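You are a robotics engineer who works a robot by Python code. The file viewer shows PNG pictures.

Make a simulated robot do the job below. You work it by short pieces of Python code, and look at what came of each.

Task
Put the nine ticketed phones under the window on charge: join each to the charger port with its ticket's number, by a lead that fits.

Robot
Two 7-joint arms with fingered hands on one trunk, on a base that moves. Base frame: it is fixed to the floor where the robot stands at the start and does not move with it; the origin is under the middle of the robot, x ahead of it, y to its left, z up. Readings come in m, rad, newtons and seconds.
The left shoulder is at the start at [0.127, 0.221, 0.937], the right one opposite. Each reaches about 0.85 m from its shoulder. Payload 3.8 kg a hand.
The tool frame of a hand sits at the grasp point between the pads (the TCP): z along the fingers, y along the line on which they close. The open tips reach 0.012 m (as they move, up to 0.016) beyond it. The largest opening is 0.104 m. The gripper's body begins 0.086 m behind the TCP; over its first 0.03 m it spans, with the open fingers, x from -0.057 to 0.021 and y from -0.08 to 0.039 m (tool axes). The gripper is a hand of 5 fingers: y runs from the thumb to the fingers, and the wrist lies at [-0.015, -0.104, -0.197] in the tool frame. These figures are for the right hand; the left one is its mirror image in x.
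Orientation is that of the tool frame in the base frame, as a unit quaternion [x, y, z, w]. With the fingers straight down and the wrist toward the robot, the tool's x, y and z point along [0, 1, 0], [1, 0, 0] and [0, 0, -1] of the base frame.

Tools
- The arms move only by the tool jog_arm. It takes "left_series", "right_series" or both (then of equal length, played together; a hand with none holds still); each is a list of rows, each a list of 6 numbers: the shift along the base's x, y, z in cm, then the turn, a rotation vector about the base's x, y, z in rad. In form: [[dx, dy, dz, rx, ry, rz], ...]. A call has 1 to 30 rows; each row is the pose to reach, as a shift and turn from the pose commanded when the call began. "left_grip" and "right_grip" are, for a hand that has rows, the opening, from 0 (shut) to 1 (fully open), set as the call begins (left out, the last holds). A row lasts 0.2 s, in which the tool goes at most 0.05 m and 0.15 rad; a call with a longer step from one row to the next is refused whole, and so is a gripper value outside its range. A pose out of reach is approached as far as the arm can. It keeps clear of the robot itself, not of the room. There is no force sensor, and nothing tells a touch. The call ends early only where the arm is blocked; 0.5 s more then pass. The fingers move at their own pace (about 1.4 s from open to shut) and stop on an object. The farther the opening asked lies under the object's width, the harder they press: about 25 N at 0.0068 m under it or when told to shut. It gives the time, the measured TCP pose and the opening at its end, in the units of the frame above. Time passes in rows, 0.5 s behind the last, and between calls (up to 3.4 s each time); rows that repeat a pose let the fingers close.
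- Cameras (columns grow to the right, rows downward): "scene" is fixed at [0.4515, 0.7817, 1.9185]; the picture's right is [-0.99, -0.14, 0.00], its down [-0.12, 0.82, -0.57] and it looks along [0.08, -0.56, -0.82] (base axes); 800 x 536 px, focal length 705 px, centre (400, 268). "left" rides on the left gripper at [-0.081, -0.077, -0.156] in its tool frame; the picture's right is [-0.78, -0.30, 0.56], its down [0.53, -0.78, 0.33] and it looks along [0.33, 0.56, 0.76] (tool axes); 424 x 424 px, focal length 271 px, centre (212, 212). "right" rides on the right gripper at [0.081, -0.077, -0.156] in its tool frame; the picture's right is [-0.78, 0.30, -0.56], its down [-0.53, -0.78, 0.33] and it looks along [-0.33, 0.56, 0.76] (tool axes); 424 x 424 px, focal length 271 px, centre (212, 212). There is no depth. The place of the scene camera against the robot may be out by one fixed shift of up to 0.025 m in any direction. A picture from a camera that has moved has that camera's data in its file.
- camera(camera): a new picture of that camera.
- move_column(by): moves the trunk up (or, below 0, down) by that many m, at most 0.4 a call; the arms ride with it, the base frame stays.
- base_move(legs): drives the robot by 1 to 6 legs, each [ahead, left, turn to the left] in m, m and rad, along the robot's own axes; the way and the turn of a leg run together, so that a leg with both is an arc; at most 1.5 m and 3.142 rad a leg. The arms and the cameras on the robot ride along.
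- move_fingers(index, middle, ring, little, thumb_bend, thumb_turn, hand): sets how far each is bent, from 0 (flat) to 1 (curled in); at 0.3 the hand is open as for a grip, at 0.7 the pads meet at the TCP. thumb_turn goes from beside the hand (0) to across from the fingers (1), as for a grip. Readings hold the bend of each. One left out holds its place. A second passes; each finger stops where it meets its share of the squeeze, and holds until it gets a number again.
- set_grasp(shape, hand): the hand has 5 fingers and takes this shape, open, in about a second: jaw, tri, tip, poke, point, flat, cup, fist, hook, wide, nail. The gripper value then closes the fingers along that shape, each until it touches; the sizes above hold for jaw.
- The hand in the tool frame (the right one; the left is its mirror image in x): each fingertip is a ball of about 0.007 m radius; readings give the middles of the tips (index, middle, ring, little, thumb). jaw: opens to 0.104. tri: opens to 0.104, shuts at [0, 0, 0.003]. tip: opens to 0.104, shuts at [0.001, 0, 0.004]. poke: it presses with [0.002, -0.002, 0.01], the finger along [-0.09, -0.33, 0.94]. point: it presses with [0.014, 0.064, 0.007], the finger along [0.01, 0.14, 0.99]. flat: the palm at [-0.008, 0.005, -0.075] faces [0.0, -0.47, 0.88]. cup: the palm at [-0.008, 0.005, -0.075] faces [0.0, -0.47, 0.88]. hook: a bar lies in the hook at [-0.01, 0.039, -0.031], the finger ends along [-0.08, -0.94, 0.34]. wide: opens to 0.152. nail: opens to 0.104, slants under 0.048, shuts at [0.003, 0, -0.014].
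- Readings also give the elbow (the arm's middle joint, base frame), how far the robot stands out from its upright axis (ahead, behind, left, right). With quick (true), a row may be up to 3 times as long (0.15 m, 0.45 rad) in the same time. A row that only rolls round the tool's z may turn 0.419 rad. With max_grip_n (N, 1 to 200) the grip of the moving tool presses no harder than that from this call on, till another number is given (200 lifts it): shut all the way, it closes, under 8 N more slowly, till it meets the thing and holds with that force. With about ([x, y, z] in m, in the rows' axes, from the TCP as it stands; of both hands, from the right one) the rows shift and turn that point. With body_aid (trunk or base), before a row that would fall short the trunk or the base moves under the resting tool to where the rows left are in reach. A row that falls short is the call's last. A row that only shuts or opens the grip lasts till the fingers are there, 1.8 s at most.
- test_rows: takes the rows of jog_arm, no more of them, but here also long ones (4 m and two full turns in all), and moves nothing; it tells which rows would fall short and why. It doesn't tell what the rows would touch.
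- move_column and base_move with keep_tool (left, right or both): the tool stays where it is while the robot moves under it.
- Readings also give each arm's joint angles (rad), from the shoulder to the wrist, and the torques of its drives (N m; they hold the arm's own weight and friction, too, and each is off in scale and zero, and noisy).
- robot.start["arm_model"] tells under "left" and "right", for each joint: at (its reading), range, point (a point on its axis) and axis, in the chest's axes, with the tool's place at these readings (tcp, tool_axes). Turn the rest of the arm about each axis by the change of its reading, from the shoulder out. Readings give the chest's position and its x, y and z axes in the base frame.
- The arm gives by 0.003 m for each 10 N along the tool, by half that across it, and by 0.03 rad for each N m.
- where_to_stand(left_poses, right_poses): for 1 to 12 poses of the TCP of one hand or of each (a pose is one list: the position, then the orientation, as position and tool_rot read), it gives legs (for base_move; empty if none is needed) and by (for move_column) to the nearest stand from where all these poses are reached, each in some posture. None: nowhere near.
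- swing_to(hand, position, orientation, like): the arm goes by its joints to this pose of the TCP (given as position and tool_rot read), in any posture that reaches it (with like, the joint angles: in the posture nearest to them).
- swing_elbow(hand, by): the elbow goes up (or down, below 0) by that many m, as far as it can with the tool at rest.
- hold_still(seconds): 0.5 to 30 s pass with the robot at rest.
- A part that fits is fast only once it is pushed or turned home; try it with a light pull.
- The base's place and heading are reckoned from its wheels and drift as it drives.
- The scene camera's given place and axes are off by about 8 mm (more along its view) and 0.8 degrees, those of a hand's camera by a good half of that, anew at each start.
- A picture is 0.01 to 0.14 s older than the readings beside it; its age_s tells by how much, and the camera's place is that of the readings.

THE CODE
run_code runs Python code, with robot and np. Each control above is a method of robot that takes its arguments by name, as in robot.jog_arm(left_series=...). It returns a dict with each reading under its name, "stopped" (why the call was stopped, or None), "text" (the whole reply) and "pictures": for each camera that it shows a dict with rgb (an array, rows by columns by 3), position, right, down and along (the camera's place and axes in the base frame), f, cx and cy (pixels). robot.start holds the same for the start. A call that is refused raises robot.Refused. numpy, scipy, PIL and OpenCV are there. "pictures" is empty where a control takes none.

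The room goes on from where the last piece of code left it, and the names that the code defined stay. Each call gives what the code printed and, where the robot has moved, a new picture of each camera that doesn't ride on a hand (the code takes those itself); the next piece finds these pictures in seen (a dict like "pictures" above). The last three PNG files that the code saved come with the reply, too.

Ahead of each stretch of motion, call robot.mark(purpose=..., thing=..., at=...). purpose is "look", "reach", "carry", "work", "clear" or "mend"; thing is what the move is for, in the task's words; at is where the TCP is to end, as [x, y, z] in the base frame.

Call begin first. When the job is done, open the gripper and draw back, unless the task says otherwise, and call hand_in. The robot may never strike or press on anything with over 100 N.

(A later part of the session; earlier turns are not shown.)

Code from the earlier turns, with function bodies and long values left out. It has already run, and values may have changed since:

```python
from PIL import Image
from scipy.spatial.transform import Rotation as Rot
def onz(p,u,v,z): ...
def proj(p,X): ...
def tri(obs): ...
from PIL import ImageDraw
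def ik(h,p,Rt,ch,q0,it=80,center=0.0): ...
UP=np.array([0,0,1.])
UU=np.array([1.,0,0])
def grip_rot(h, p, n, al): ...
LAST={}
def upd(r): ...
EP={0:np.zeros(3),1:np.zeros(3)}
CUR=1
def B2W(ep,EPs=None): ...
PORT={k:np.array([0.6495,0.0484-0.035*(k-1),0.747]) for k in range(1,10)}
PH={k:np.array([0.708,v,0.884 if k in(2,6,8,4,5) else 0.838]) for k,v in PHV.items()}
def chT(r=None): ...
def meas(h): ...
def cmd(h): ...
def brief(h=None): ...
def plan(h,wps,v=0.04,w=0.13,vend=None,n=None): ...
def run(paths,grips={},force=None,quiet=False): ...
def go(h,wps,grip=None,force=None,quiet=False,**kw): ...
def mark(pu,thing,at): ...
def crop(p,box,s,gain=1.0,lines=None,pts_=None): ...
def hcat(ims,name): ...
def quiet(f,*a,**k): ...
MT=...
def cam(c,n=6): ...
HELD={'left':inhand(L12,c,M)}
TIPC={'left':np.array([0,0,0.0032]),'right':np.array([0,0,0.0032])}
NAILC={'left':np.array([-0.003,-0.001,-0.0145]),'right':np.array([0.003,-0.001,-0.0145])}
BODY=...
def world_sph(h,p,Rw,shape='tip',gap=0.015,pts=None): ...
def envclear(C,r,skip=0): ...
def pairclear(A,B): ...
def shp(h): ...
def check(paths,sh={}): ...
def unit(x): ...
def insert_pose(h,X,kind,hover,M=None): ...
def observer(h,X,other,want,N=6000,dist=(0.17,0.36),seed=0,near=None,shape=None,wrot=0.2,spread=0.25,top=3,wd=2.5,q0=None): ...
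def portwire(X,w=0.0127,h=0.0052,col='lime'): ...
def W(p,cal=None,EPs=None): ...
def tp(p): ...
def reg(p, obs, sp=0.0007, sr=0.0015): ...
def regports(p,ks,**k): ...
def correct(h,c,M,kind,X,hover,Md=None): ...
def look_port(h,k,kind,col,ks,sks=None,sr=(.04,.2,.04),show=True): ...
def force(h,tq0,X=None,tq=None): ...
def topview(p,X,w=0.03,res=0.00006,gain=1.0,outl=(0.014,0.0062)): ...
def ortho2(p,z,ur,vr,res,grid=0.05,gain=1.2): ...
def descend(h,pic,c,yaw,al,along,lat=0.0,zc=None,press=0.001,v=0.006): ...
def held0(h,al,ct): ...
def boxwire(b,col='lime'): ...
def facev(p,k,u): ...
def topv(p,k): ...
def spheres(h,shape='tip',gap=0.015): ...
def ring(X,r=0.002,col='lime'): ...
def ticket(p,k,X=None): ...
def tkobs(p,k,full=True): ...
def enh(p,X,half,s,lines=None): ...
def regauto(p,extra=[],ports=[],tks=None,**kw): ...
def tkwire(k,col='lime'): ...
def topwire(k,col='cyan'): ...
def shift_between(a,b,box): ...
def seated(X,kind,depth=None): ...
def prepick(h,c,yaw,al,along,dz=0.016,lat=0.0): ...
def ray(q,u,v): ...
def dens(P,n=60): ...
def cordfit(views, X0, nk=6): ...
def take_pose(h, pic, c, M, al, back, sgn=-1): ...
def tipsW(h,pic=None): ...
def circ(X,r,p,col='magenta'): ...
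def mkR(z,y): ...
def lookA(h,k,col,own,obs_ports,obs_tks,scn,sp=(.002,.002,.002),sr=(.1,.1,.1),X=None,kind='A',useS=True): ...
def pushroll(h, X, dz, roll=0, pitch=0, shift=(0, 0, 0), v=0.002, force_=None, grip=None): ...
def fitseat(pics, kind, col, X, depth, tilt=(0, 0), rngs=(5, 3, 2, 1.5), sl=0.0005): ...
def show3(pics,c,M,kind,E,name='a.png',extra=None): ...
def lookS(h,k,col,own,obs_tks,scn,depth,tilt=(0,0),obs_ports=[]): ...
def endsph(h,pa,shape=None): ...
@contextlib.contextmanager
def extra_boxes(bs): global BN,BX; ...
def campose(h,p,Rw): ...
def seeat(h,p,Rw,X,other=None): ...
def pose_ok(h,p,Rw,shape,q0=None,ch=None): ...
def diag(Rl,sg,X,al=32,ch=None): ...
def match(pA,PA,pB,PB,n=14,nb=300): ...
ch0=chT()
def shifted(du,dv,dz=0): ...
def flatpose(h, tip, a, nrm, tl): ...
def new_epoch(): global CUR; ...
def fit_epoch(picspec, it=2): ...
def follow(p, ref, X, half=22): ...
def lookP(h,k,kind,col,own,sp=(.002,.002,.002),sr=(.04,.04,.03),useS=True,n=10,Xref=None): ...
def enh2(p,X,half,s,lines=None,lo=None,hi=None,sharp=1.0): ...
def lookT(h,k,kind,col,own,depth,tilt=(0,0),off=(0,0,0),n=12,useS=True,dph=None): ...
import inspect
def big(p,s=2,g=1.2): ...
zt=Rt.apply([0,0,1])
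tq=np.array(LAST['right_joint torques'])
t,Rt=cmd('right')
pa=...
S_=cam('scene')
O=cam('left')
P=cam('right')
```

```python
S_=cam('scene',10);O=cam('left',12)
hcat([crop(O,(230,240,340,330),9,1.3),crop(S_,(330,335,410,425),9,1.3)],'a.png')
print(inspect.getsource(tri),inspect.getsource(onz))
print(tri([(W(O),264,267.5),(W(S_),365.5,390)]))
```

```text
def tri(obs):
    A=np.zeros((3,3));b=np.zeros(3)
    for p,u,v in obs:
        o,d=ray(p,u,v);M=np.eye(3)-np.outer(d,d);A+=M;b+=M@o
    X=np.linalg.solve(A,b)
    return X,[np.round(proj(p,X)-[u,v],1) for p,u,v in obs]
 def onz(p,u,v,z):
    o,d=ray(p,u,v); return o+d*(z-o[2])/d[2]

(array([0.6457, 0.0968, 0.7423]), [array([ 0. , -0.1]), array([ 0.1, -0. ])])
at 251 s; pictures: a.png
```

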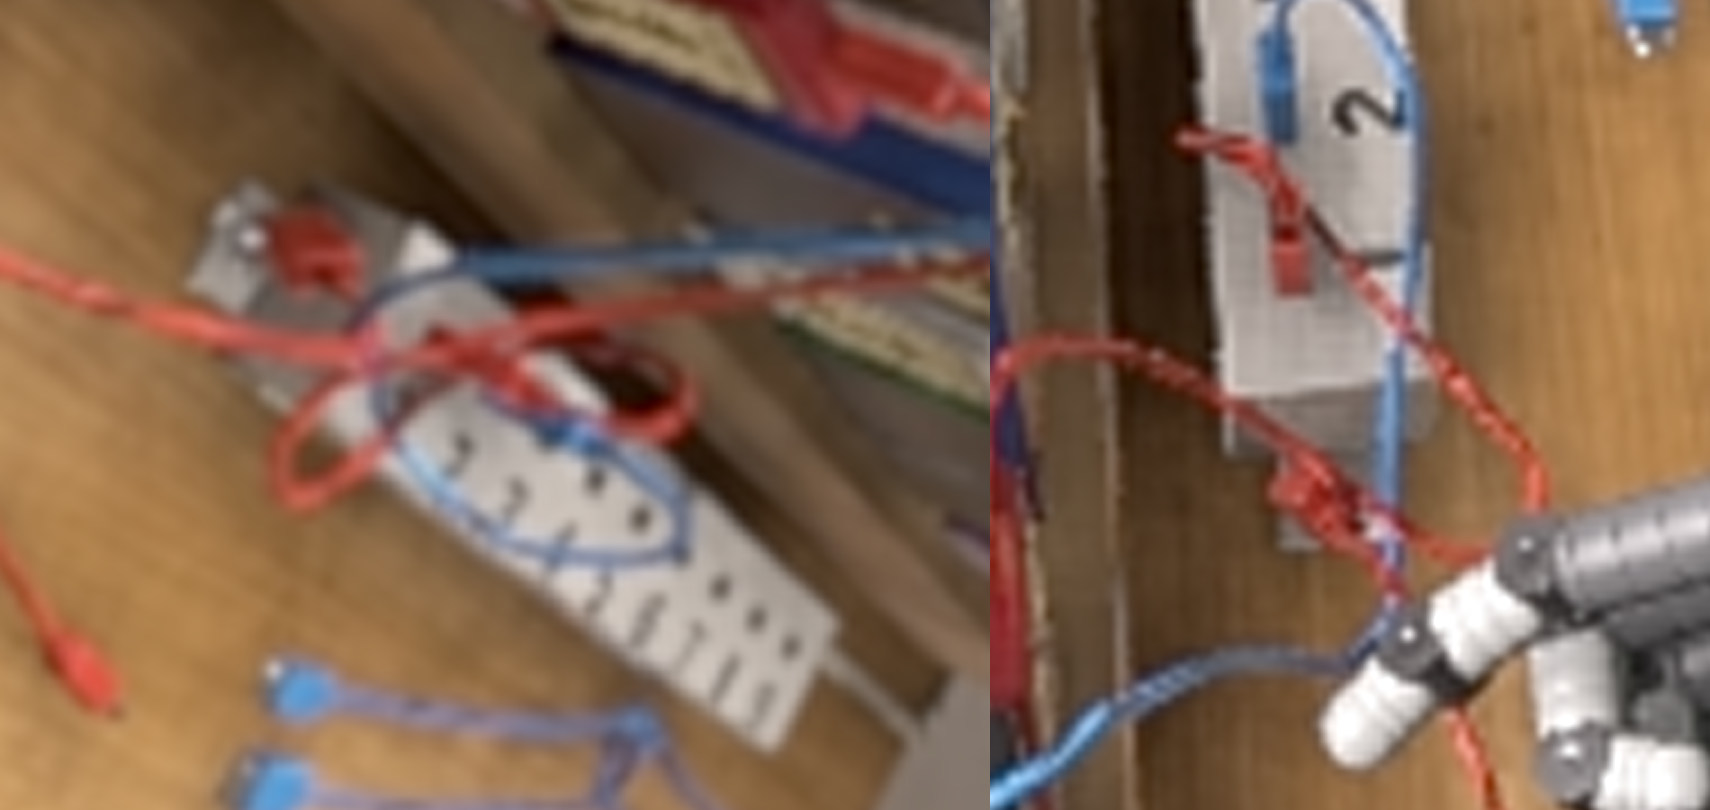

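```python
quiet(regauto,O,ports=[],tks=[2,1]) if False else None
hcat([crop(O,(175,235,320,335),7,1.3),crop(S_,(345,370,425,495),6,1.3)],'a.png')
# scene pixels along redL2's A strand
PS=[(370,394),(374.5,400),(378,407),(382,415),(386,427),(389,436),(394,450),(398,467),(401,484)]
for uv in PS:
    o,d=ray(W(S_),*uv);print(uv,[ (z,np.round(proj(W(O),onz(W(S_),*uv,z)),0).tolist()) for z in (0.723,0.75,0.78,0.81)])
```

```text
(370, 394) [(0.723, [254.0, 267.0]), (0.75, [263.0, 271.0]), (0.78, [274.0, 275.0]), (0.81, [286.0, 281.0])]
(374.5, 400) [(0.723, [249.0, 268.0]), (0.75, [258.0, 272.0]), (0.78, [269.0, 277.0]), (0.81, [281.0, 282.0])]
(378, 407) [(0.723, [244.0, 268.0]), (0.75, [252.0, 272.0]), (0.78, [264.0, 277.0]), (0.81, [276.0, 282.0])]
(382, 415) [(0.723, [238.0, 267.0]), (0.75, [246.0, 272.0]), (0.78, [258.0, 277.0]), (0.81, [270.0, 283.0])]
(386, 427) [(0.723, [229.0, 265.0]), (0.75, [238.0, 269.0]), (0.78, [249.0, 275.0]), (0.81, [262.0, 281.0])]
(389, 436) [(0.723, [223.0, 264.0]), (0.75, [232.0, 268.0]), (0.78, [243.0, 273.0]), (0.81, [256.0, 279.0])]
(394, 450) [(0.723, [212.0, 261.0]), (0.75, [221.0, 265.0]), (0.78, [232.0, 271.0]), (0.81, [245.0, 277.0])]
(398, 467) [(0.723, [199.0, 256.0]), (0.75, [208.0, 260.0]), (0.78, [219.0, 266.0]), (0.81, [232.0, 272.0])]
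(401, 484) [(0.723, [186.0, 249.0]), (0.75, [194.0, 254.0]), (0.78, [206.0, 259.0]), (0.81, [219.0, 266.0])]
at 251 s; pictures: a.png
```

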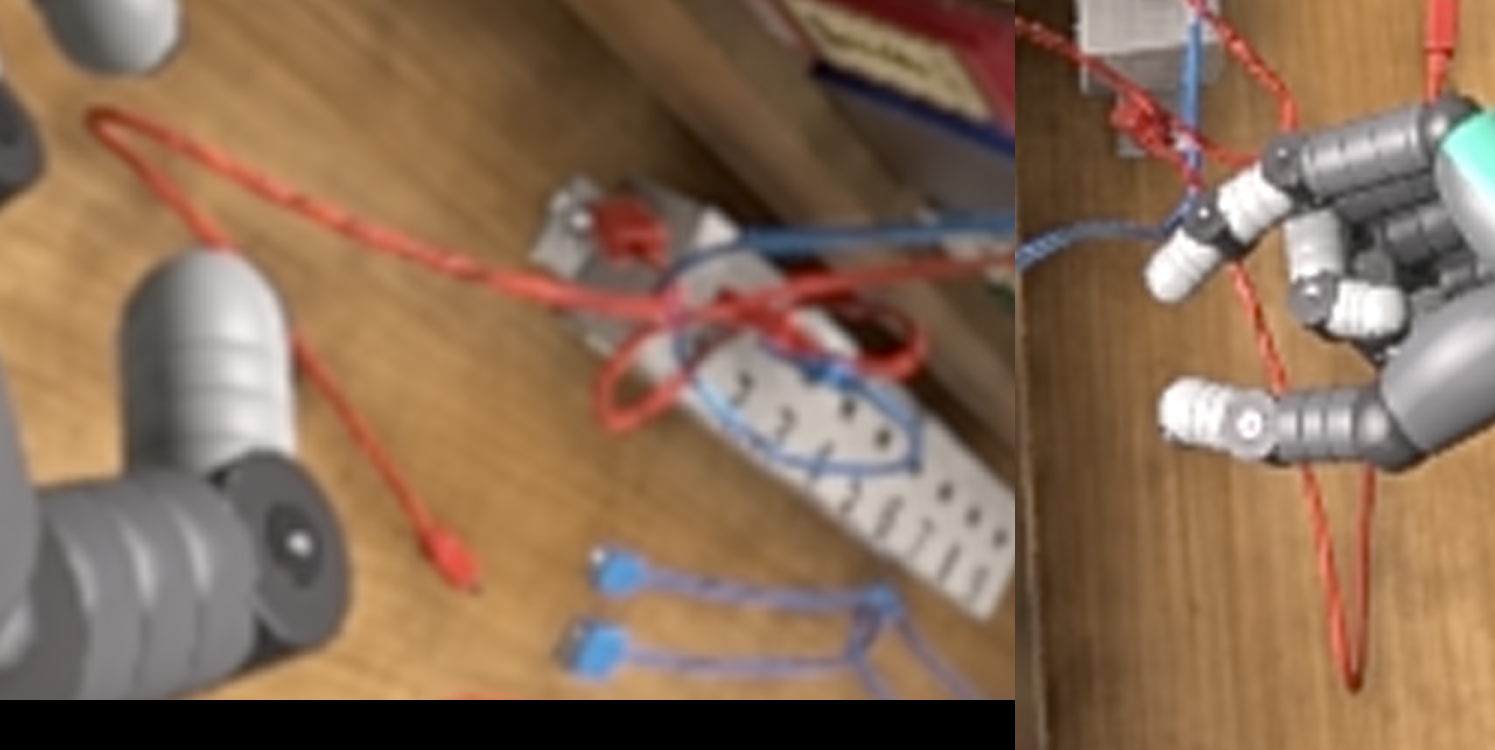

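```python
P=cam('right',12)
def gridcrop(p,box,s,g=1.3,step=10):
    im=crop(p,box,s,g);d=ImageDraw.Draw(im)
    for x in range((box[0]//step+1)*step,box[2],step):
        d.text(((x-box[0]+.5)*s-8,1),str(x),fill='yellow')
        for y in range((box[1]//step+1)*step,box[3],step):
            X,Y=(x-box[0]+.5)*s,(y-box[1]+.5)*s;d.point([(X,Y),(X+1,Y),(X,Y+1),(X+1,Y+1)],fill='cyan')
    for y in range((box[1]//step+1)*step,box[3],step): d.text((1,(y-box[1]+.5)*s-5),str(y),fill='yellow')
    return im
hcat([gridcrop(O,(235,215,395,315),7),gridcrop(S_,(315,325,410,450),6)],'a.png')
gridcrop(P,(290,300,360,400),7).save('b.png')
```

```text
at 251 s; pictures: a.png, b.png
```

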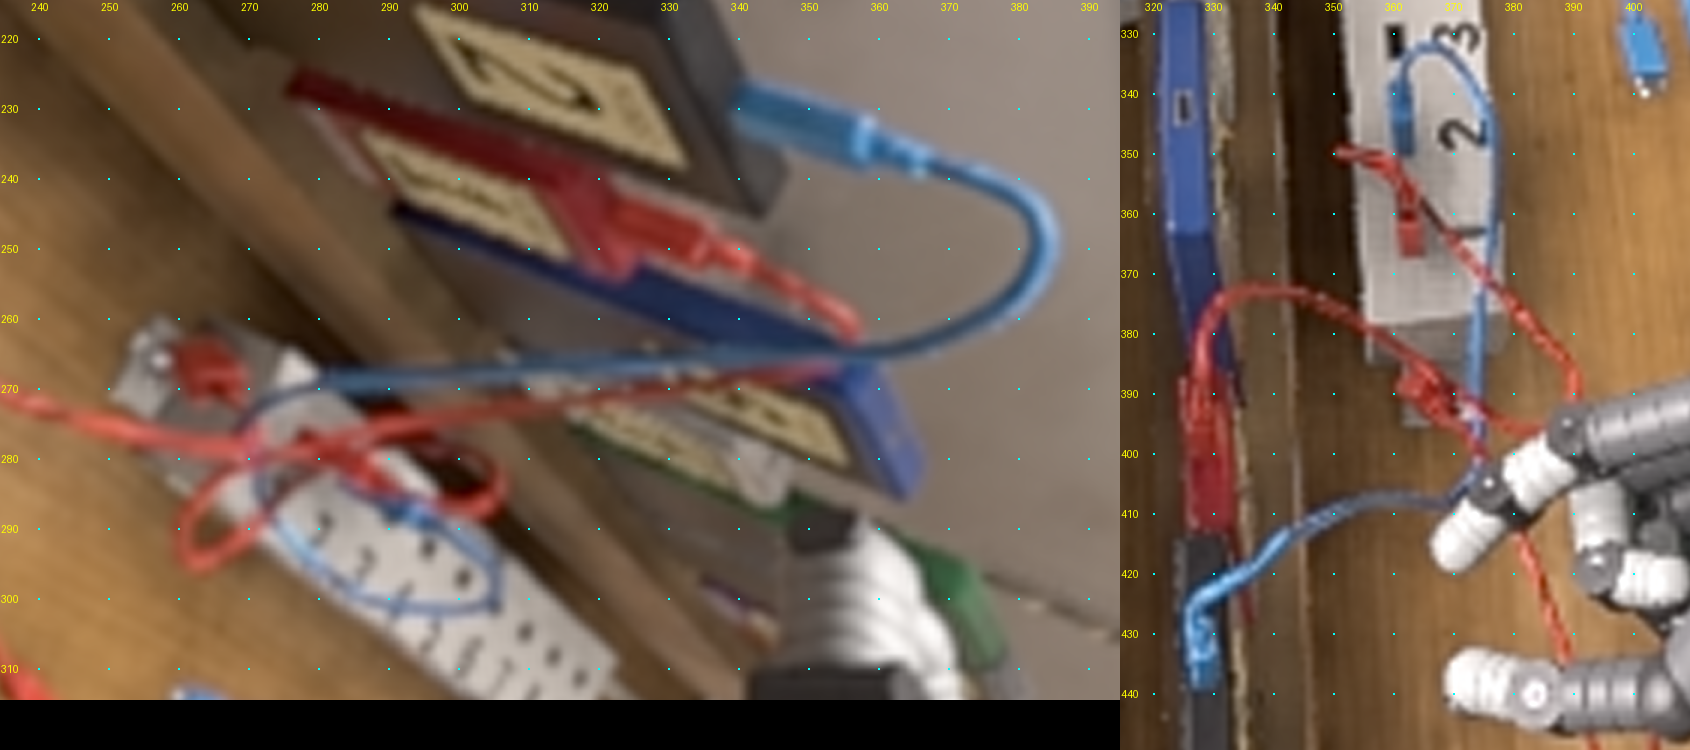

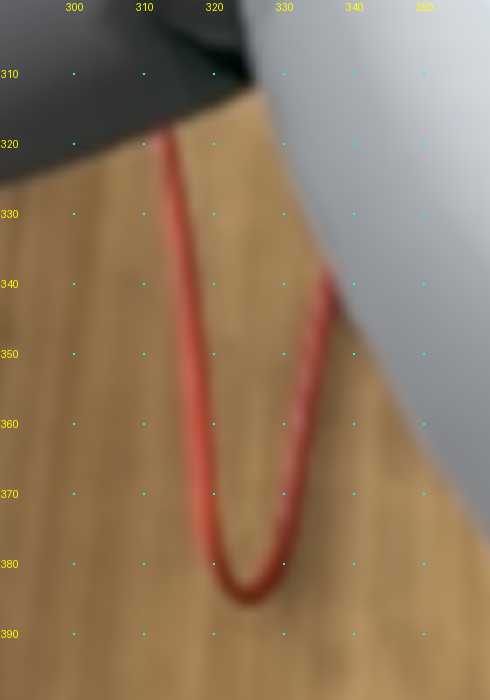

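```python
def showm(m):
    for r in m: print([ (np.round(x,3).tolist(),j,round(d*1e3,1)) for x,j,d in r])
oR=[(188,251),(196,253),(207,258.5),(222,265),(240,272.5),(255,276.5),(268,278.5)]
print('redL2 R-L');showm(match(P,[(313,318),(316,345),(319,372),(321,382)],O,oR,n=6))
sR=[(401,484),(398,467),(394,450),(389,436),(386,427),(382,415),(378,407),(374.5,400),(370,395)]
print('redL2 R-S');showm(match(P,[(313,318),(316,345),(319,372),(321,382)],S_,sR,n=6))
print('redL2 L-S');showm(match(O,oR,S_,sR,n=8))
oB=[(366,237.5),(378,241),(384,249),(378,260),(362,265),(330,266.5),(300,268.5),(280,269.5),(272,274),(271,282),(275,290),(283,298),(294,301.5),(305,300.5),(305,295),(298,289)]
sB=[(327,430),(327,425),(336,420),(345,412),(357,407.5),(368,408),(374,403),(374,390),(375,372),(377,355),(375,341),(367,332),(362,335),(361.5,340)]
print('blue');showm(match(O,oB,S_,sB,n=22))
o1=[(342,253),(352,258),(356,263),(352,267.5),(330,270),(305,273.5),(285,277.5),(270,281),(262,287),(261,294),(265,295),(274,287),(283,280),(293,276),(303,279),(306,284),(299,287),(289,284)]
s1=[(328,388),(328,379),(333,373),(343,373),(355,379),(367,388),(377,394),(386,396),(391,391),(388,383),(377,372),(366,360),(358,351),(351,349.5),(359,352),(362,357)]
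print('red1');showm(match(O,o1,S_,s1,n=22))
```

```text
redL2 R-L
[([0.607, 0.217, 0.765], 158, np.float64(0.1))]
[([0.606, 0.229, 0.762], 132, np.float64(0.1))]
[([0.604, 0.241, 0.758], 106, np.float64(0.1))]
[([0.602, 0.252, 0.755], 81, np.float64(0.1))]
[([0.601, 0.263, 0.749], 51, np.float64(0.1))]
[([0.599, 0.272, 0.743], 21, np.float64(0.1))]
redL2 R-S
[([0.606, 0.219, 0.77], 120, np.float64(0.5))]
[([0.604, 0.232, 0.769], 97, np.float64(0.0))]
[([0.602, 0.243, 0.766], 74, np.float64(0.0))]
[([0.601, 0.254, 0.762], 51, np.float64(0.3))]
[([0.599, 0.264, 0.757], 29, np.float64(0.2))]
[([0.598, 0.273, 0.747], 6, np.float64(0.4))]
redL2 L-S
[([0.598, 0.249, 0.708], 27, np.float64(0.6))]
[([0.604, 0.179, 0.667], 121, np.float64(-0.0))]
[([0.605, 0.199, 0.712], 117, np.float64(-0.0))]
[([0.607, 0.203, 0.739], 128, np.float64(-0.0))]
[([0.608, 0.21, 0.766], 135, np.float64(-0.0))]
[([0.611, 0.206, 0.783], 155, np.float64(-0.1))]
[([0.618, 0.173, 0.783], 212, np.float64(-0.0))]
[([0.626, 0.153, 0.79], 255, np.float64(-0.0))]
blue
[([0.706, 0.235, 0.911], 3, np.float64(0.3))]
[([0.705, 0.239, 0.922], 4, np.float64(0.2))]
[([0.702, 0.235, 0.929], 17, np.float64(0.3))]
[([0.692, 0.232, 0.931], 29, np.float64(0.1))]
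[([0.686, 0.226, 0.926], 40, np.float64(0.1))]
[([0.682, 0.217, 0.916], 48, np.float64(0.4))]
[([0.679, 0.21, 0.906], 54, np.float64(0.3))]
[([0.676, 0.203, 0.895], 59, np.float64(0.6))]
[([0.673, 0.196, 0.883], 65, np.float64(0.1))]
[([0.67, 0.189, 0.87], 70, np.float64(0.6))]
[([0.665, 0.181, 0.856], 77, np.float64(0.1))]
[([0.66, 0.175, 0.842], 84, np.float64(0.1))]
[([0.655, 0.169, 0.827], 91, np.float64(0.2))]
[([0.649, 0.162, 0.811], 98, np.float64(0.4))]
[([0.64, 0.156, 0.796], 109, np.float64(0.9))]
[([0.63, 0.114, 0.775], 149, np.float64(0.1)), ([0.646, -0.049, 0.689], 289, np.float64(-0.3))]
[([0.623, 0.059, 0.76], 200, np.float64(0.0)), ([0.63, -0.04, 0.711], 270, np.float64(-0.1))]
[([0.62, 0.016, 0.759], 241, np.float64(0.0))]
[([0.62, 0.045, 0.79], 230, np.float64(0.0)), ([0.621, 0.018, 0.779], 251, np.float64(-0.0))]
[([0.625, 0.099, 0.829], 195, np.float64(0.2)), ([0.632, 0.007, 0.794], 272, np.float64(-0.3))]
[([0.63, 0.147, 0.849], 152, np.float64(0.2)), ([0.644, 0.012, 0.797], 287, np.float64(-0.3))]
[([0.632, 0.166, 0.844], 128, np.float64(0.2))]
red1
[([0.706, 0.147, 0.867], 0, np.float64(-1.7))]
[([0.704, 0.154, 0.881], 0, np.float64(0.3))]
[([0.702, 0.137, 0.886], 21, np.float64(0.2))]
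[([0.695, 0.125, 0.876], 32, np.float64(0.1))]
[([0.69, 0.119, 0.864], 39, np.float64(0.4))]
[([0.685, 0.113, 0.85], 46, np.float64(0.1))]
[([0.679, 0.107, 0.836], 53, np.float64(0.7))]
[([0.671, 0.105, 0.824], 64, np.float64(0.1))]
[([0.662, 0.108, 0.813], 76, np.float64(0.4))]
[([0.652, 0.113, 0.803], 91, np.float64(0.1)), ([0.665, 0.022, 0.761], 268, np.float64(-0.1)), ([0.665, 0.022, 0.761], 276, np.float64(0.0))]
[([0.642, 0.118, 0.794], 106, np.float64(0.2)), ([0.654, 0.017, 0.744], 257, np.float64(-0.5)), ([0.654, 0.017, 0.744], 286, np.float64(0.3))]
[([0.631, 0.122, 0.783], 120, np.float64(0.2)), ([0.64, 0.034, 0.737], 234, np.float64(-0.1))]
[([0.619, 0.125, 0.774], 135, np.float64(0.1)), ([0.623, 0.059, 0.739], 206, np.float64(-0.1))]
[([0.604, 0.125, 0.776], 152, np.float64(0.1)), ([0.605, 0.094, 0.759], 176, np.float64(-0.3))]
[([0.607, 0.134, 0.792], 149, np.float64(0.8)), ([0.607, 0.096, 0.772], 181, np.float64(-0.5))]
[([0.622, 0.134, 0.796], 132, np.float64(0.5)), ([0.626, 0.067, 0.762], 211, np.float64(-0.2))]
[([0.636, 0.126, 0.798], 114, np.float64(0.3)), ([0.646, 0.031, 0.752], 245, np.float64(-0.1))]
[([0.65, 0.114, 0.801], 94, np.float64(0.5)), ([0.662, 0.021, 0.758], 265, np.float64(-0.7)), ([0.663, 0.02, 0.757], 278, np.float64(0.6))]
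[([0.655, 0.116, 0.816], 86, np.float64(0.2))]
[([0.648, 0.133, 0.836], 96, np.float64(0.1)), ([0.66, 0.045, 0.802], 264, np.float64(-1.0)), ([0.661, 0.045, 0.801], 279, np.float64(0.5))]
[([0.637, 0.141, 0.832], 112, np.float64(0.1)), ([0.648, 0.05, 0.793], 249, np.float64(-0.3))]
[([0.636, 0.134, 0.815], 114, np.float64(0.1)), ([0.646, 0.043, 0.773], 245, np.float64(-0.3))]
at 251 s; pictures: none, as the robot has not moved
```

```python
CORDS={}
CORDS[1]=np.array([(0.7057,0.154,0.845),(0.706,0.152,0.872),(0.702,0.137,0.886),(0.69,0.119,0.864),(0.679,0.107,0.836),(0.662,0.108,0.813),(0.642,0.118,0.794),(0.619,0.125,0.774),(0.604,0.112,0.768),(0.607,0.094,0.762),(0.626,0.067,0.762),(0.646,0.04,0.765),(0.663,0.035,0.785),(0.658,0.045,0.802),(0.647,0.048,0.79),(0.647,0.048,0.755)])
CORDS[2]=np.array([(0.7057,0.236,0.89),(0.705,0.237,0.922),(0.692,0.232,0.931),(0.679,0.21,0.906),(0.665,0.181,0.856),(0.649,0.162,0.811),(0.638,0.145,0.79),(0.63,0.114,0.775),(0.623,0.059,0.76),(0.62,0.016,0.762),(0.621,0.01,0.779),(0.632,0.007,0.797),(0.644,0.012,0.797),(0.647,0.013,0.755)])
def cordsph(keys=None):
    C=np.vstack([dens(CORDS[k],60) for k in (keys or CORDS)]);return C,np.full(len(C),0.002)
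def cordclear(h,pa,shape=None,keys=None):
    cs=cordsph(keys);out=[]
    for i,(p,Rw) in enumerate(pa):
        C,r=world_sph(h,p,Rw,*(shape or shp(h)));d=np.linalg.norm(C[:,None]-cs[0][None],axis=2)-r[:,None]-0.002;a,b=np.unravel_index(d.argmin(),d.shape);out.append((round(float(d[a,b]),4),i,int(a),np.round(cs[0][b],3).tolist()))
    print('cords',h,min(out))
Xp=np.array([0.6075,0.212,0.768]);cd=unit(np.array([-0.16,0.94,-0.30]))
for lean in (0,15,30):
    y=unit(np.cross(cd,UP));z0=np.cross(cd,y);z=Rot.from_rotvec(-y*np.radians(lean)).apply(z0)
    if z[1]>z0[1]+1e-6: z=Rot.from_rotvec(y*np.radians(lean)).apply(z0)
    G=mkR(z,y);p=Xp-G.apply(TIPC['left']);q,e,m,sp=pose_ok('left',p,G,('tip',0.025));print(lean,np.round(z,2),np.round(y,2),'err',round(e,4),'margin',round(m,2),np.round(q,2),envclear(*sp));cordclear('left',[(p,G)],('tip',0.025))
    if lean==15: Lp,LG,Lsp=p,G,sp
# a take pose for the right hand, 7 cm short
for yaw in (0,30,60,90):
    n=Rot.from_euler('z',yaw,degrees=True).apply(UU);G=grip_rot('right',-UP,-n,32);p=np.array([0.55,0.09,0.85])
    q,e,m,sp=pose_ok('right',p,G,('tip',0.03));print(yaw,'err',round(e,4),'margin',round(m,2),np.round(q,2),envclear(*sp),pairclear(sp,Lsp))
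n=Rot.from_euler('z',45,degrees=True).apply(UU);G=grip_rot('right',-UP,-n,32);p=np.array([0.55,0.09,0.85])-G.apply([0,0,0.07])
ob=observer('right',np.array([0.625,0.16,0.78]),Lsp,unit(np.array([-0.6,-0.5,0.6])),near=(p,G),shape=('tip',0.022),wrot=0.4)
```

```text
0 [ 0.05 -0.3  -0.95] [ 0.99  0.17 -0.  ] err 0.0 margin 0.42 [ 2.14  0.5  -1.65  2.09 -2.17  1.38 -1.2 ] (0.0397, 0, 'table')
cords left (0.0505, 0, 2, [0.655, 0.169, 0.826])
15 [ 0.09 -0.53 -0.84] [ 0.99  0.17 -0.  ] err 0.0 margin 0.3 [ 1.97  0.67 -1.58  2.21 -2.38  1.22 -1.09] (0.0398, 0, 'table')
cords left (0.0592, 0, 1, [0.65, 0.163, 0.813])
30 [ 0.12 -0.73 -0.68] [ 0.99  0.17 -0.  ] err 0.0 margin 0.23 [ 1.73  0.81 -1.47  2.28 -2.62  1.01 -0.98] (0.032, 8, 'table')
cords left (0.0613, 0, 0, [0.644, 0.155, 0.801])
0 err 0.0187 margin 0.0 [ 2.77  0.52 -2.12  2.51 -1.89  1.94  0.62] (0.1021, 8, 'table') 0.0548
30 err 0.2259 margin 0.0 [ 2.14  1.53 -1.7   2.51 -2.68  1.63 -0.33] (0.1021, 8, 'table') 0.1045
60 err 0.1684 margin 0.0 [ 2.12  1.97 -1.68  2.51 -2.34  0.69 -1.06] (0.1021, 8, 'table') 0.1164
90 err 0.0 margin 0.1 [ 2.11  1.79 -1.66  2.41 -1.16  0.51 -2.4 ] (0.0917, 8, 'charger') 0.1233
cost 1.06 D 0.24 tcp [0.6212 0.0795 0.8051] z [ 0.27  0.7  -0.66] y [ 0.95 -0.09  0.3 ] turn 43 cam [0.493  0.0345 0.9417] px [121. 269.] q [ 2.02  1.63 -1.75  2.35 -2.23  0.29 -1.74]
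cost 1.10 D 0.28 tcp [0.6037 0.0243 0.816 ] z [ 0.25  0.69 -0.68] y [ 0.86 -0.48 -0.18] turn 23 cam [ 0.5356 -0.0025  0.9943] px [ 70. 300.] q [ 2.1   1.7  -1.6   2.39 -1.88  0.83 -1.46]
cost 1.11 D 0.24 tcp [0.6331 0.0684 0.7984] z [ 0.21  0.7  -0.68] y [ 0.96 -0.02  0.28] turn 47 cam [0.5118 0.018  0.9393] px [102. 265.] q [ 2.01  1.59 -1.74  2.24 -1.73  0.27 -2.25]
[2093    5 1303  755] 1844
at 251 s; pictures: none, as the robot has not moved
```

```python
print(chT()[0]-ch0[0])
def bestik(h,p,Rw,ch,seeds=None):
    seeds=seeds or [LAST[h+'_joint angles'],[2.0,0.6,-1.6,2.1,-1.6,1.0,0.0],[2.0,0.8,-1.5,2.1,-2.0,1.0,-1.2],[1.6,0.8,-1.2,2.0,-0.8,1.2,0.5]]
    out=[]
    for s in seeds:
        q,e,m,pts=ik(h,p,Rw,ch,np.array(s,float),50,0.3);out.append((e>1e-3,-m if e<=1e-3 else e,q,e,m))
    out.sort(key=lambda t:t[:2]);return out[0][2:]
def takepose(h,X,yaw,al=32):
    n=Rot.from_euler('z',yaw,degrees=True).apply(UU);return np.array(X,float),grip_rot(h,-UP,-n,al)
tests=[('Lpinch','left',Lp,LG),('Rtake0','right',*takepose('right',(0.56,0.09,0.85),0)),('Rtake45','right',*takepose('right',(0.56,0.09,0.85),45)),('Rtake90','right',*takepose('right',(0.56,0.09,0.85),90)),
('Rport3','right',*takepose('right',PORT[3]+UP*0.025,0)),('RpickB','right',*prepick('right',(0.555,0.04),180,18,0,0)),('Rph3','right',*takepose('right',PH[3]+UP*0.025,0,18)),
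('Lflat','left',*flatpose('left',(0.768,0.18,0.728),(0.15,-0.82,-0.55),(-1,0,0),(0.028,0.104,-0.022)))]
for du,dv in [(0.07,0.26),(0,0.26),(-0.05,0.26),(0,0.15),(-0.05,0.15),(0,0.05)]:
    ch=shifted(du,dv);print(du,dv,end=': ')
    for nm,h,p,G in tests:
        q,e,m=bestik(h,p,G,ch);print(nm,'%.2f'%m if e<1e-3 else 'X%.3f'%e,end=' | ')
    print()
print([ (j['range']) for j in robot.start['arm_model']['right']['joints']] if 'joints' in robot.start['arm_model']['right'] else robot.start['arm_model']['right'].keys())
```

```text
[0.0697 0.2584 0.0006]
0.07 0.26: Lpinch 0.30 | Rtake0 X0.009 | Rtake45 X0.242 | Rtake90 0.14 | Rport3 0.13 | RpickB 0.04 | Rph3 0.09 | Lflat 0.44 | 
0 0.26: Lpinch 0.55 | Rtake0 0.12 | Rtake45 X0.028 | Rtake90 0.38 | Rport3 0.18 | RpickB 0.29 | Rph3 0.12 | Lflat 0.17 | 
-0.05 0.26: Lpinch 0.64 | Rtake0 0.17 | Rtake45 0.13 | Rtake90 0.57 | Rport3 0.22 | RpickB 0.48 | Rph3 0.15 | Lflat X0.034 | 
0 0.15: Lpinch 0.41 | Rtake0 0.16 | Rtake45 0.04 | Rtake90 0.29 | Rport3 0.27 | RpickB 0.41 | Rph3 0.29 | Lflat 0.10 | 
-0.05 0.15: Lpinch 0.62 | Rtake0 0.19 | Rtake45 0.20 | Rtake90 0.49 | Rport3 0.35 | RpickB 0.58 | Rph3 0.37 | Lflat X0.038 | 
0 0.05: Lpinch 0.40 | Rtake0 0.12 | Rtake45 0.24 | Rtake90 0.33 | Rport3 0.26 | RpickB 0.50 | Rph3 0.26 | Lflat X0.016 | 
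dict_keys(['at', 'range', 'point', 'axis', 'slides', 'tcp', 'tool_axes', 'A', 'P', 'lim', 'R0'])
at 251 s; pictures: none, as the robot has not moved
```

```python
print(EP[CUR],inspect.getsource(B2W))
mark('reach','red lead for phone 3',meas('right')[0]+[-0.07,-0.04,0])
M_,t_=B2W(CUR);d=M_.T@np.array([-0.07,-0.04,0]);print(d,LAST.get('base'),[k for k in LAST if 'base' in k])
upd(robot.base_move(legs=[[-0.07,-0.04,0.0]]));new_epoch();brief()
O=cam('left');P=cam('right');S_=cam('scene')
hcat([big(O),big(P)],'h.png')
```

```text
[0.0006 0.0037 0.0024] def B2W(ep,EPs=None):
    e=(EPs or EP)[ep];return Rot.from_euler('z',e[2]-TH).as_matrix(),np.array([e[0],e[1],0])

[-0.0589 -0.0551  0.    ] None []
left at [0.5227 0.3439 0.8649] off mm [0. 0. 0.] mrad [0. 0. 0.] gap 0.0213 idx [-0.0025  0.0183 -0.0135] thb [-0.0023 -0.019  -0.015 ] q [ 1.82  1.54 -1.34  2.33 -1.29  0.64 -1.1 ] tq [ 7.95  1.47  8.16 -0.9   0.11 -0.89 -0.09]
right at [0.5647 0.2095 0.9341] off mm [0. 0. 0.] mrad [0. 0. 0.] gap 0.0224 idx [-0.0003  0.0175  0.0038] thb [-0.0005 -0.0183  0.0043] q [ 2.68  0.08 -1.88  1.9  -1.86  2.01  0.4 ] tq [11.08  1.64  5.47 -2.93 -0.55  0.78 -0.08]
at 253 s; pictures: scene, h.png
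```

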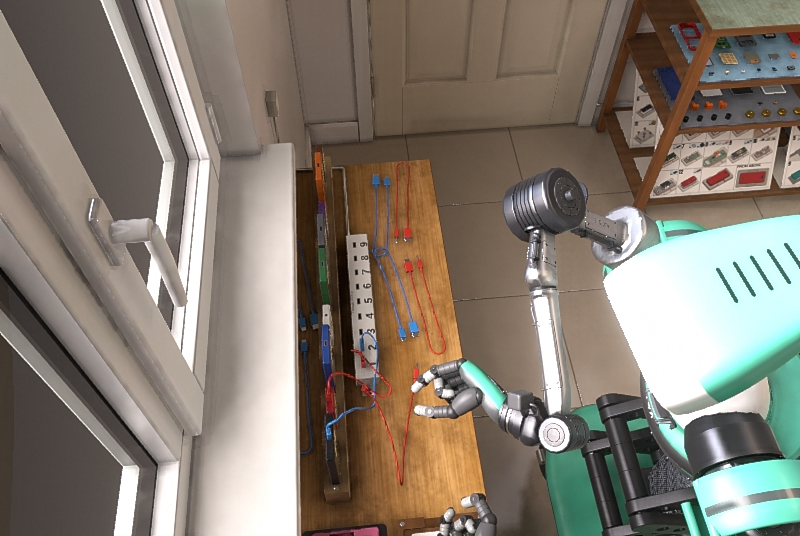

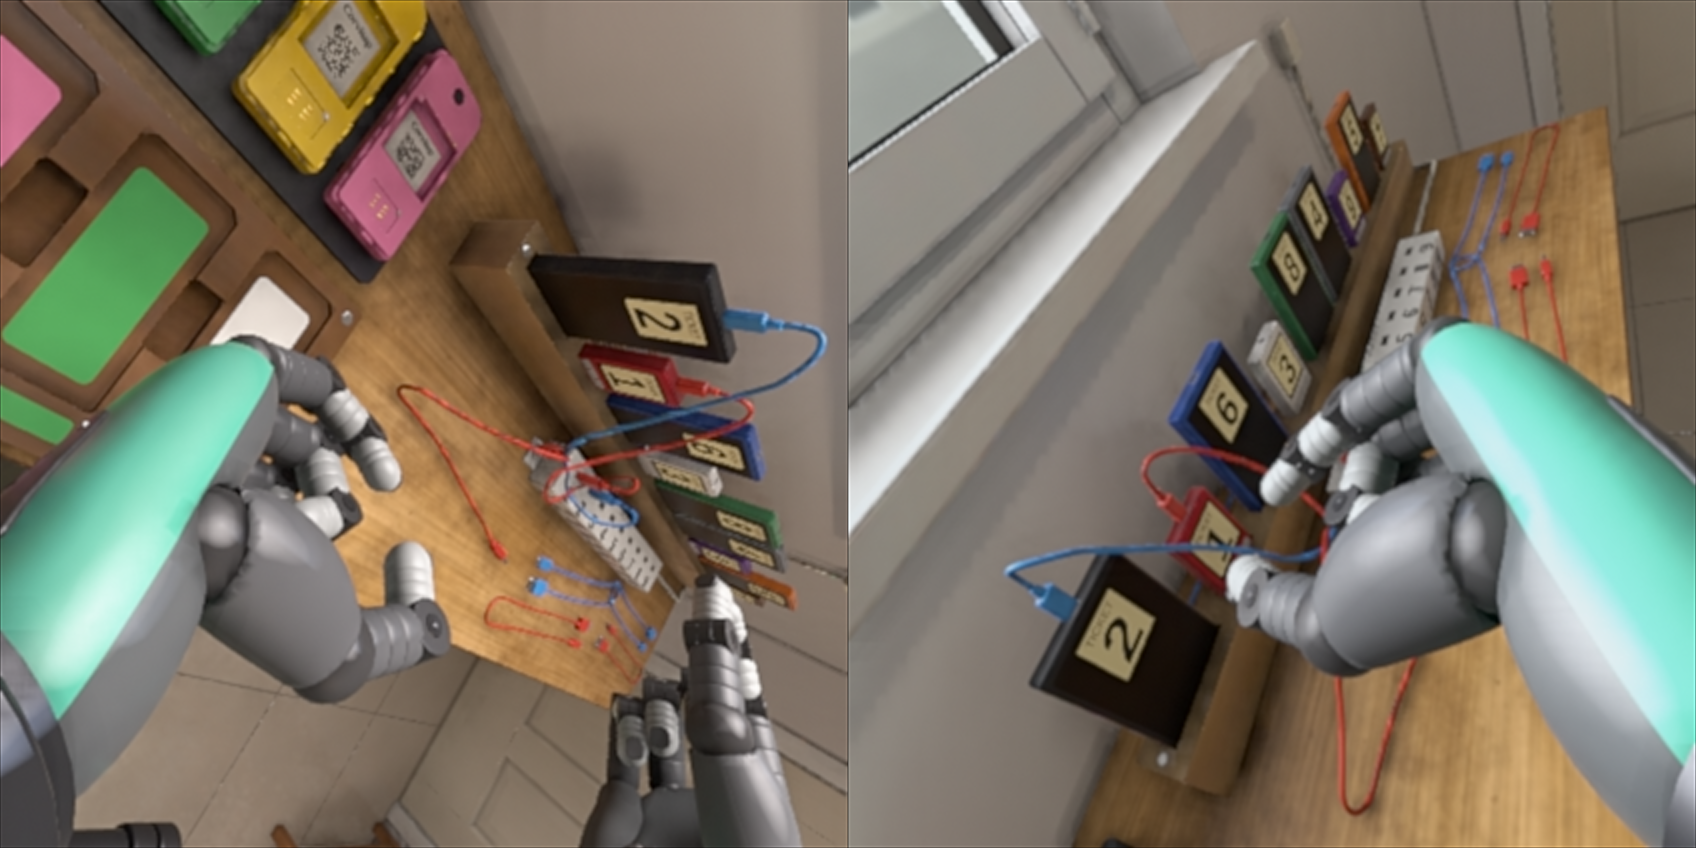

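```python
fit_epoch([(P,[2,6,3,8,4,5],[]),(O,[2,1],[])])
print(chT()[0]-ch0[0])
q,e,m,Lsp=pose_ok('left',Lp,LG,('tip',0.025));print(e,m,q)
p,G=takepose('right',(0.55,0.07,0.85),20);p=p-G.apply([0,0,0.05])
ob=observer('right',np.array([0.625,0.16,0.78]),Lsp,unit(np.array([-0.6,-0.45,0.65])),near=(p,G),shape=('tip',0.022),wrot=0.6,top=5)
```

```text
EP [-0.0004  0.0027  0.004 ] [('right', ('tk', 2), [0.0, -0.0]), ('right', ('tk', 6), [-0.0, 0.1])]
[-0.0009  0.2177  0.0002]
1.690816282948248e-09 0.49057351793120363 [ 1.9143  0.7473 -1.5132  2.0227 -2.2902  1.0659 -1.3374]
cost 1.03 D 0.26 tcp [0.5804 0.0833 0.8322] z [ 0.62  0.38 -0.68] y [ 0.52 -0.85 -0.01] turn 16 cam [0.4907 0.1174 0.9993] px [122. 319.] q [ 2.3   0.97 -1.8   2.39 -2.42  1.57 -0.37]
cost 1.12 D 0.20 tcp [0.6303 0.0878 0.7879] z [ 0.51  0.44 -0.74] y [ 0.77 -0.61  0.16] turn 36 cam [0.5225 0.1198 0.9444] px [109. 312.] q [ 2.13  1.03 -1.82  2.24 -2.67  1.2  -0.77]
cost 1.15 D 0.24 tcp [0.5949 0.0856 0.799 ] z [ 0.94  0.18 -0.28] y [ 0.01 -0.87 -0.5 ] turn 39 cam [0.4735 0.087  0.9486] px [196. 363.] q [ 2.39  0.63 -2.08  2.27 -2.38  1.69  0.84]
cost 1.15 D 0.23 tcp [0.5739 0.1293 0.7911] z [ 0.5   0.71 -0.49] y [ 0.44 -0.7  -0.57] turn 38 cam [0.524  0.0655 0.9659] px [150. 251.] q [ 2.09  1.06 -1.67  2.33 -2.23  1.19 -0.14]
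cost 1.17 D 0.22 tcp [0.5461 0.1362 0.7759] z [ 0.41  0.67 -0.62] y [ 0.34 -0.74 -0.58] turn 40 cam [0.5257 0.0866 0.961 ] px [109. 224.] q [ 2.13  0.99 -1.66  2.32 -2.03  1.33 -0.17]
[2092    7 1206  860] 1835
at 253 s; pictures: none, as the robot has not moved
```

```python
GR=ob[0][1];pR=np.array([0.565,0.055,0.85])
upd(robot.set_grasp(shape='tip',hand='left')) if False else None
t,Rt=cmd('right');paR=plan('right',[(pR,GR)],v=0.045)
zl=LG.apply([0,0,1]);paL=plan('left',[(Lp-zl*0.085,LG)],v=0.035,n=len(paR)+2)
check({'right':paR,'left':paL});cordclear('right',paR);cordclear('left',paL)
seeat('right',pR,GR,np.array([0.625,0.16,0.78]));seeat('right',pR,GR,Xp);seeat('left',Lp-zl*0.085,LG,Xp);seeat('left',Lp-zl*0.03,LG,Xp)
print(envclear(*world_sph('left',Lp-zl*0.085,LG,'tip',0.104)));cordclear('left',[paL[-1]],('tip',0.104));print(paL[-1][0])
print(envclear(*world_sph('left',*cmd('left'),'tip',0.104)),pairclear(world_sph('left',*cmd('left'),'tip',0.104),world_sph('right',*cmd('right'),'tip',0.022)))
```

```text
left n 11 err 0.0000 margin 0.20 |j6| 0.66 body ((0.0734, 12, 'ph2'), 10) fingers ((0.0489, 2, 'ph2'), 10) q [ 1.98  0.88 -1.36  2.08 -2.07  1.14 -1.49]
right n 11 err 0.0000 margin 0.05 |j6| 1.51 body ((0.1122, 8, 'table'), 5) fingers ((0.0988, 0, 'charger'), 5) q [ 2.27  1.11 -1.7   2.47 -2.4   1.58 -0.47]
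between (0.1029, 0)
cords right (0.0716, 5, 0, [0.628, 0.007, 0.794])
cords left (0.0697, 10, 2, [0.706, 0.236, 0.89])
cam [0.4753 0.0891 1.0171] D 0.29 px [ 97. 335.] own los 0.049 
cam [0.4753 0.0891 1.0171] D 0.31 px [ 59. 400.] own los 0.061 
cam [0.5211 0.2609 1.0184] D 0.27 px [265. 281.] own los 0.024 
cam [0.526  0.2318 0.972 ] D 0.22 px [237. 271.] own los 0.009 
(0.019, 2, 'ph2')
cords left (0.051, 0, 2, [0.706, 0.236, 0.89])
[0.5996 0.2587 0.8424]
(0.0551, 2, 'other') 0.0654
at 253 s; pictures: none, as the robot has not moved
```

```python
mark('reach','red lead for phone 3',Lp)
upd(robot.set_grasp(shape='tip',hand='left'))
pR=np.array([0.575,0.055,0.85]);paR=plan('right',[(pR,GR)],v=0.04)
paL=plan('left',[(Lp-zl*0.085-UU*0.01,LG),(Lp-zl*0.028,LG)],v=0.03,vend=0.012)
check({'right':paR,'left':paL},{'left':('tip',0.06)})
run({'right':paR,'left':paL},{'left':0.25})
O=cam('left');P=cam('right');S_=cam('scene')
hcat([big(O),big(P)],'h.png')
```

```text
left n 14 err 0.0000 margin 0.19 |j6| 0.66 body ((0.0614, 8, 'other'), 13) fingers ((0.0328, 2, 'ph2'), 13) q [ 1.89  0.79 -1.42  2.05 -2.23  1.11 -1.41]
right n 14 err 0.0000 margin 0.08 |j6| 1.49 body ((0.1085, 7, 'charger'), 5) fingers ((0.0953, 0, 'charger'), 5) q [ 2.22  1.1  -1.66  2.43 -2.41  1.57 -0.5 ]
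between (0.0946, 0)
right at [0.5754 0.0547 0.8512] off mm [ 0.4 -0.3  1.2] mrad [3. 5. 1.] gap 0.0228 idx [-0.0003  0.0175  0.0038] thb [-0.0005 -0.0183  0.0043] q [ 2.6   1.05 -2.04  2.42 -2.32  1.44 -0.38] tq [ 8.73 -3.66  6.62 -0.98 -0.82  0.16 -0.03]
left at [0.6044 0.2291 0.7942] off mm [-0.3  0.6 -0.1] mrad [-1. -3. -3.] gap 0.0252 idx [-0.001   0.0196  0.0029] thb [ 0.0003 -0.0208  0.0031] q [ 1.92  0.8  -1.45  2.05 -2.23  1.09 -1.4 ] tq [12.8   0.58  9.11  0.12 -0.84 -0.49  0.03]
at 257 s; pictures: scene, h.png
```

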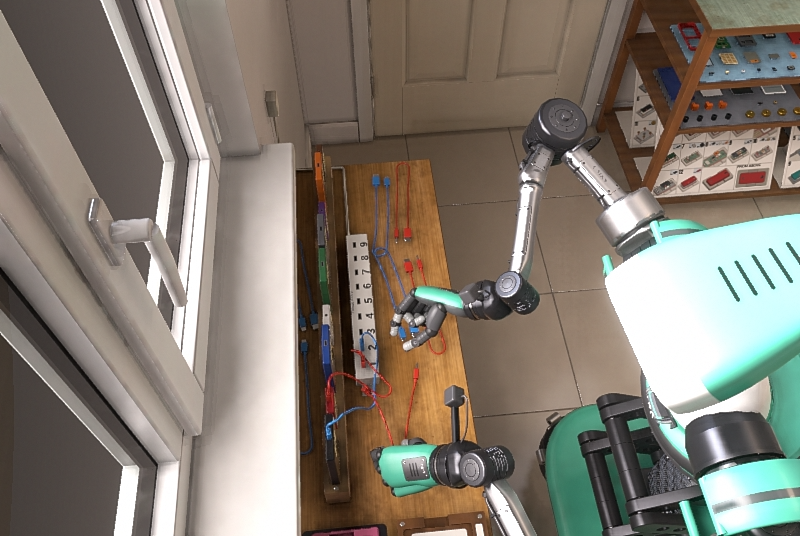

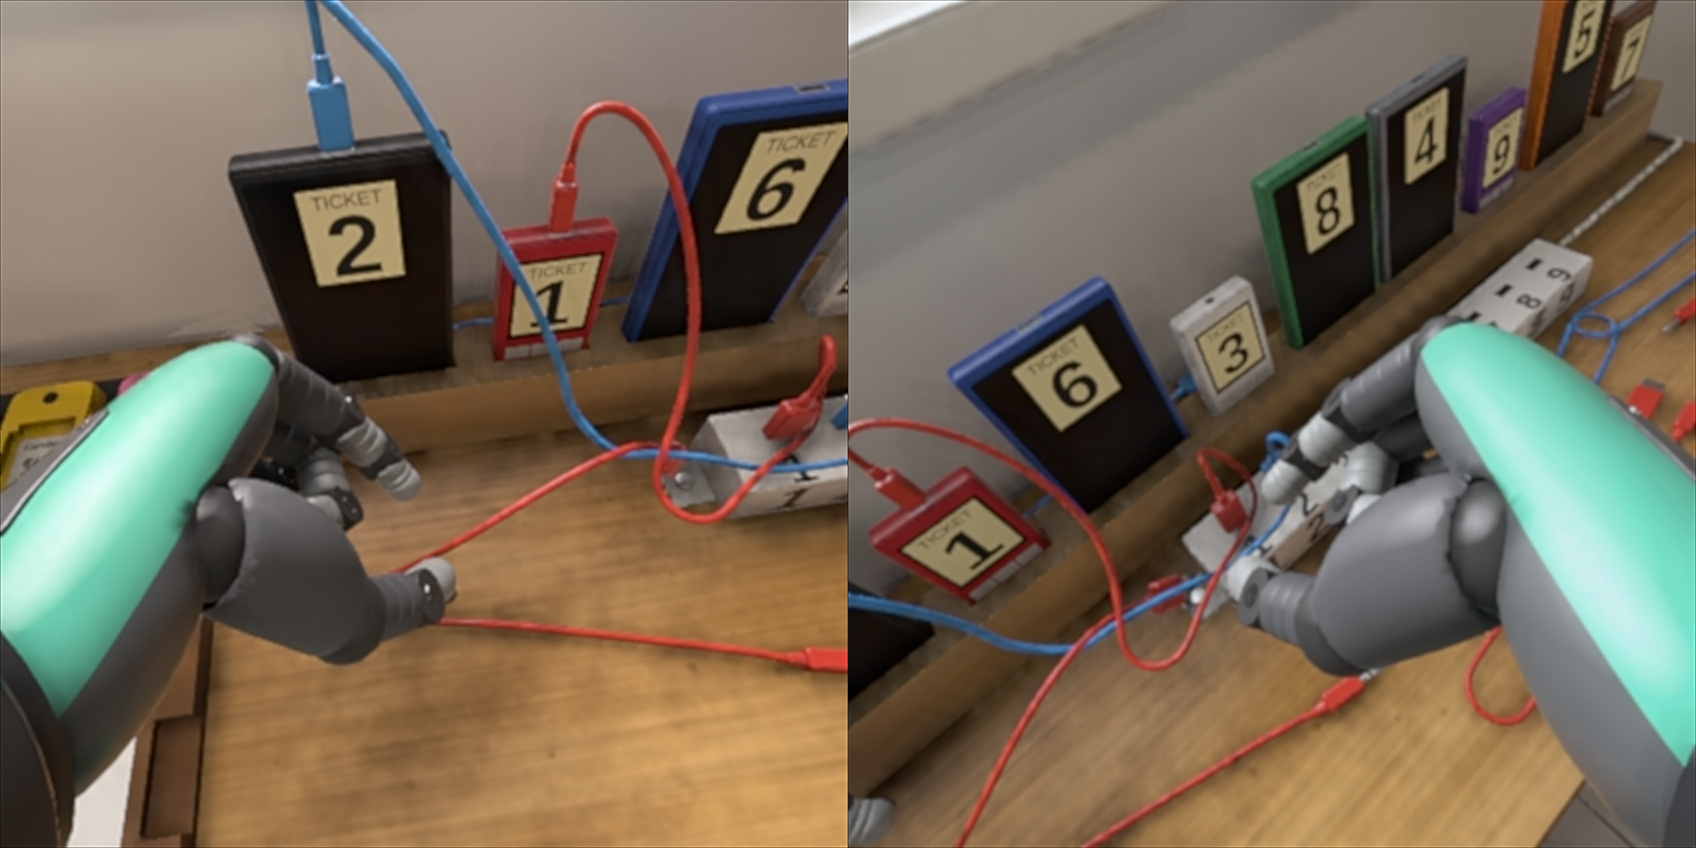

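```python
fit_epoch([(P,[1,6,3,8,4,9],[8,9]),(O,[2,6],[])])
hcat([gridcrop(O,(280,200,400,275),7),gridcrop(P,(95,255,215,350),7)],'a.png')
print('red');showm(match(O,[(205,283.5),(217,276.5),(250,258.5),(280,241.5),(305,226),(322,222)],P,[(56,423),(72,383),(92,350),(112,326),(128,312),(145,304)],n=10))
print('red L-S');showm(match(O,[(205,283.5),(217,276.5),(250,258.5),(280,241.5),(305,226),(322,222)],S_,sR,n=10))
```

```text
EP [0.0001 0.004  0.0023] [('right', ('tk', 1), [0.5, 0.1]), ('right', ('tk', 6), [0.3, 0.0]), ('right', ('tk', 3), [0.3, -0.1]), ('right', ('tk', 8), [0.3, 0.1]), ('right', ('port', 8), [-0.2, 0.1]), ('right', ('port', 9), [-0.3, 0.2]), ('left', ('tk', 2), [-0.8, -0.1]), ('left', ('tk', 6), [-0.0, -0.9])]
red
[([0.614, 0.233, 0.742], 0, np.float64(6.8))]
[([0.608, 0.221, 0.764], 0, np.float64(0.4))]
[([0.607, 0.211, 0.775], 21, np.float64(-0.1))]
[([0.607, 0.201, 0.785], 45, np.float64(-0.0))]
[([0.608, 0.191, 0.792], 70, np.float64(-0.2))]
[([0.61, 0.181, 0.797], 98, np.float64(-0.1))]
[([0.613, 0.171, 0.799], 131, np.float64(-0.0))]
[([0.622, 0.158, 0.794], 177, np.float64(-0.1))]
[([0.631, 0.142, 0.785], 226, np.float64(-0.0)), ([0.652, 0.126, 0.746], 279, np.float64(0.1))]
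[([0.631, 0.131, 0.786], 254, np.float64(-0.5))]
red L-S
[([0.603, 0.233, 0.762], 90, np.float64(0.4))]
[([0.606, 0.222, 0.769], 115, np.float64(0.0))]
[([0.609, 0.21, 0.771], 137, np.float64(0.3))]
[([0.612, 0.199, 0.774], 159, np.float64(0.4))]
[([0.615, 0.188, 0.778], 182, np.float64(0.0))]
[([0.617, 0.177, 0.782], 204, np.float64(0.0))]
[([0.62, 0.167, 0.785], 225, np.float64(0.4))]
[([0.625, 0.156, 0.789], 247, np.float64(0.4))]
[([0.629, 0.144, 0.788], 269, np.float64(0.1))]
[([0.636, 0.126, 0.777], 294, np.float64(0.1))]
at 257 s; pictures: a.png
```

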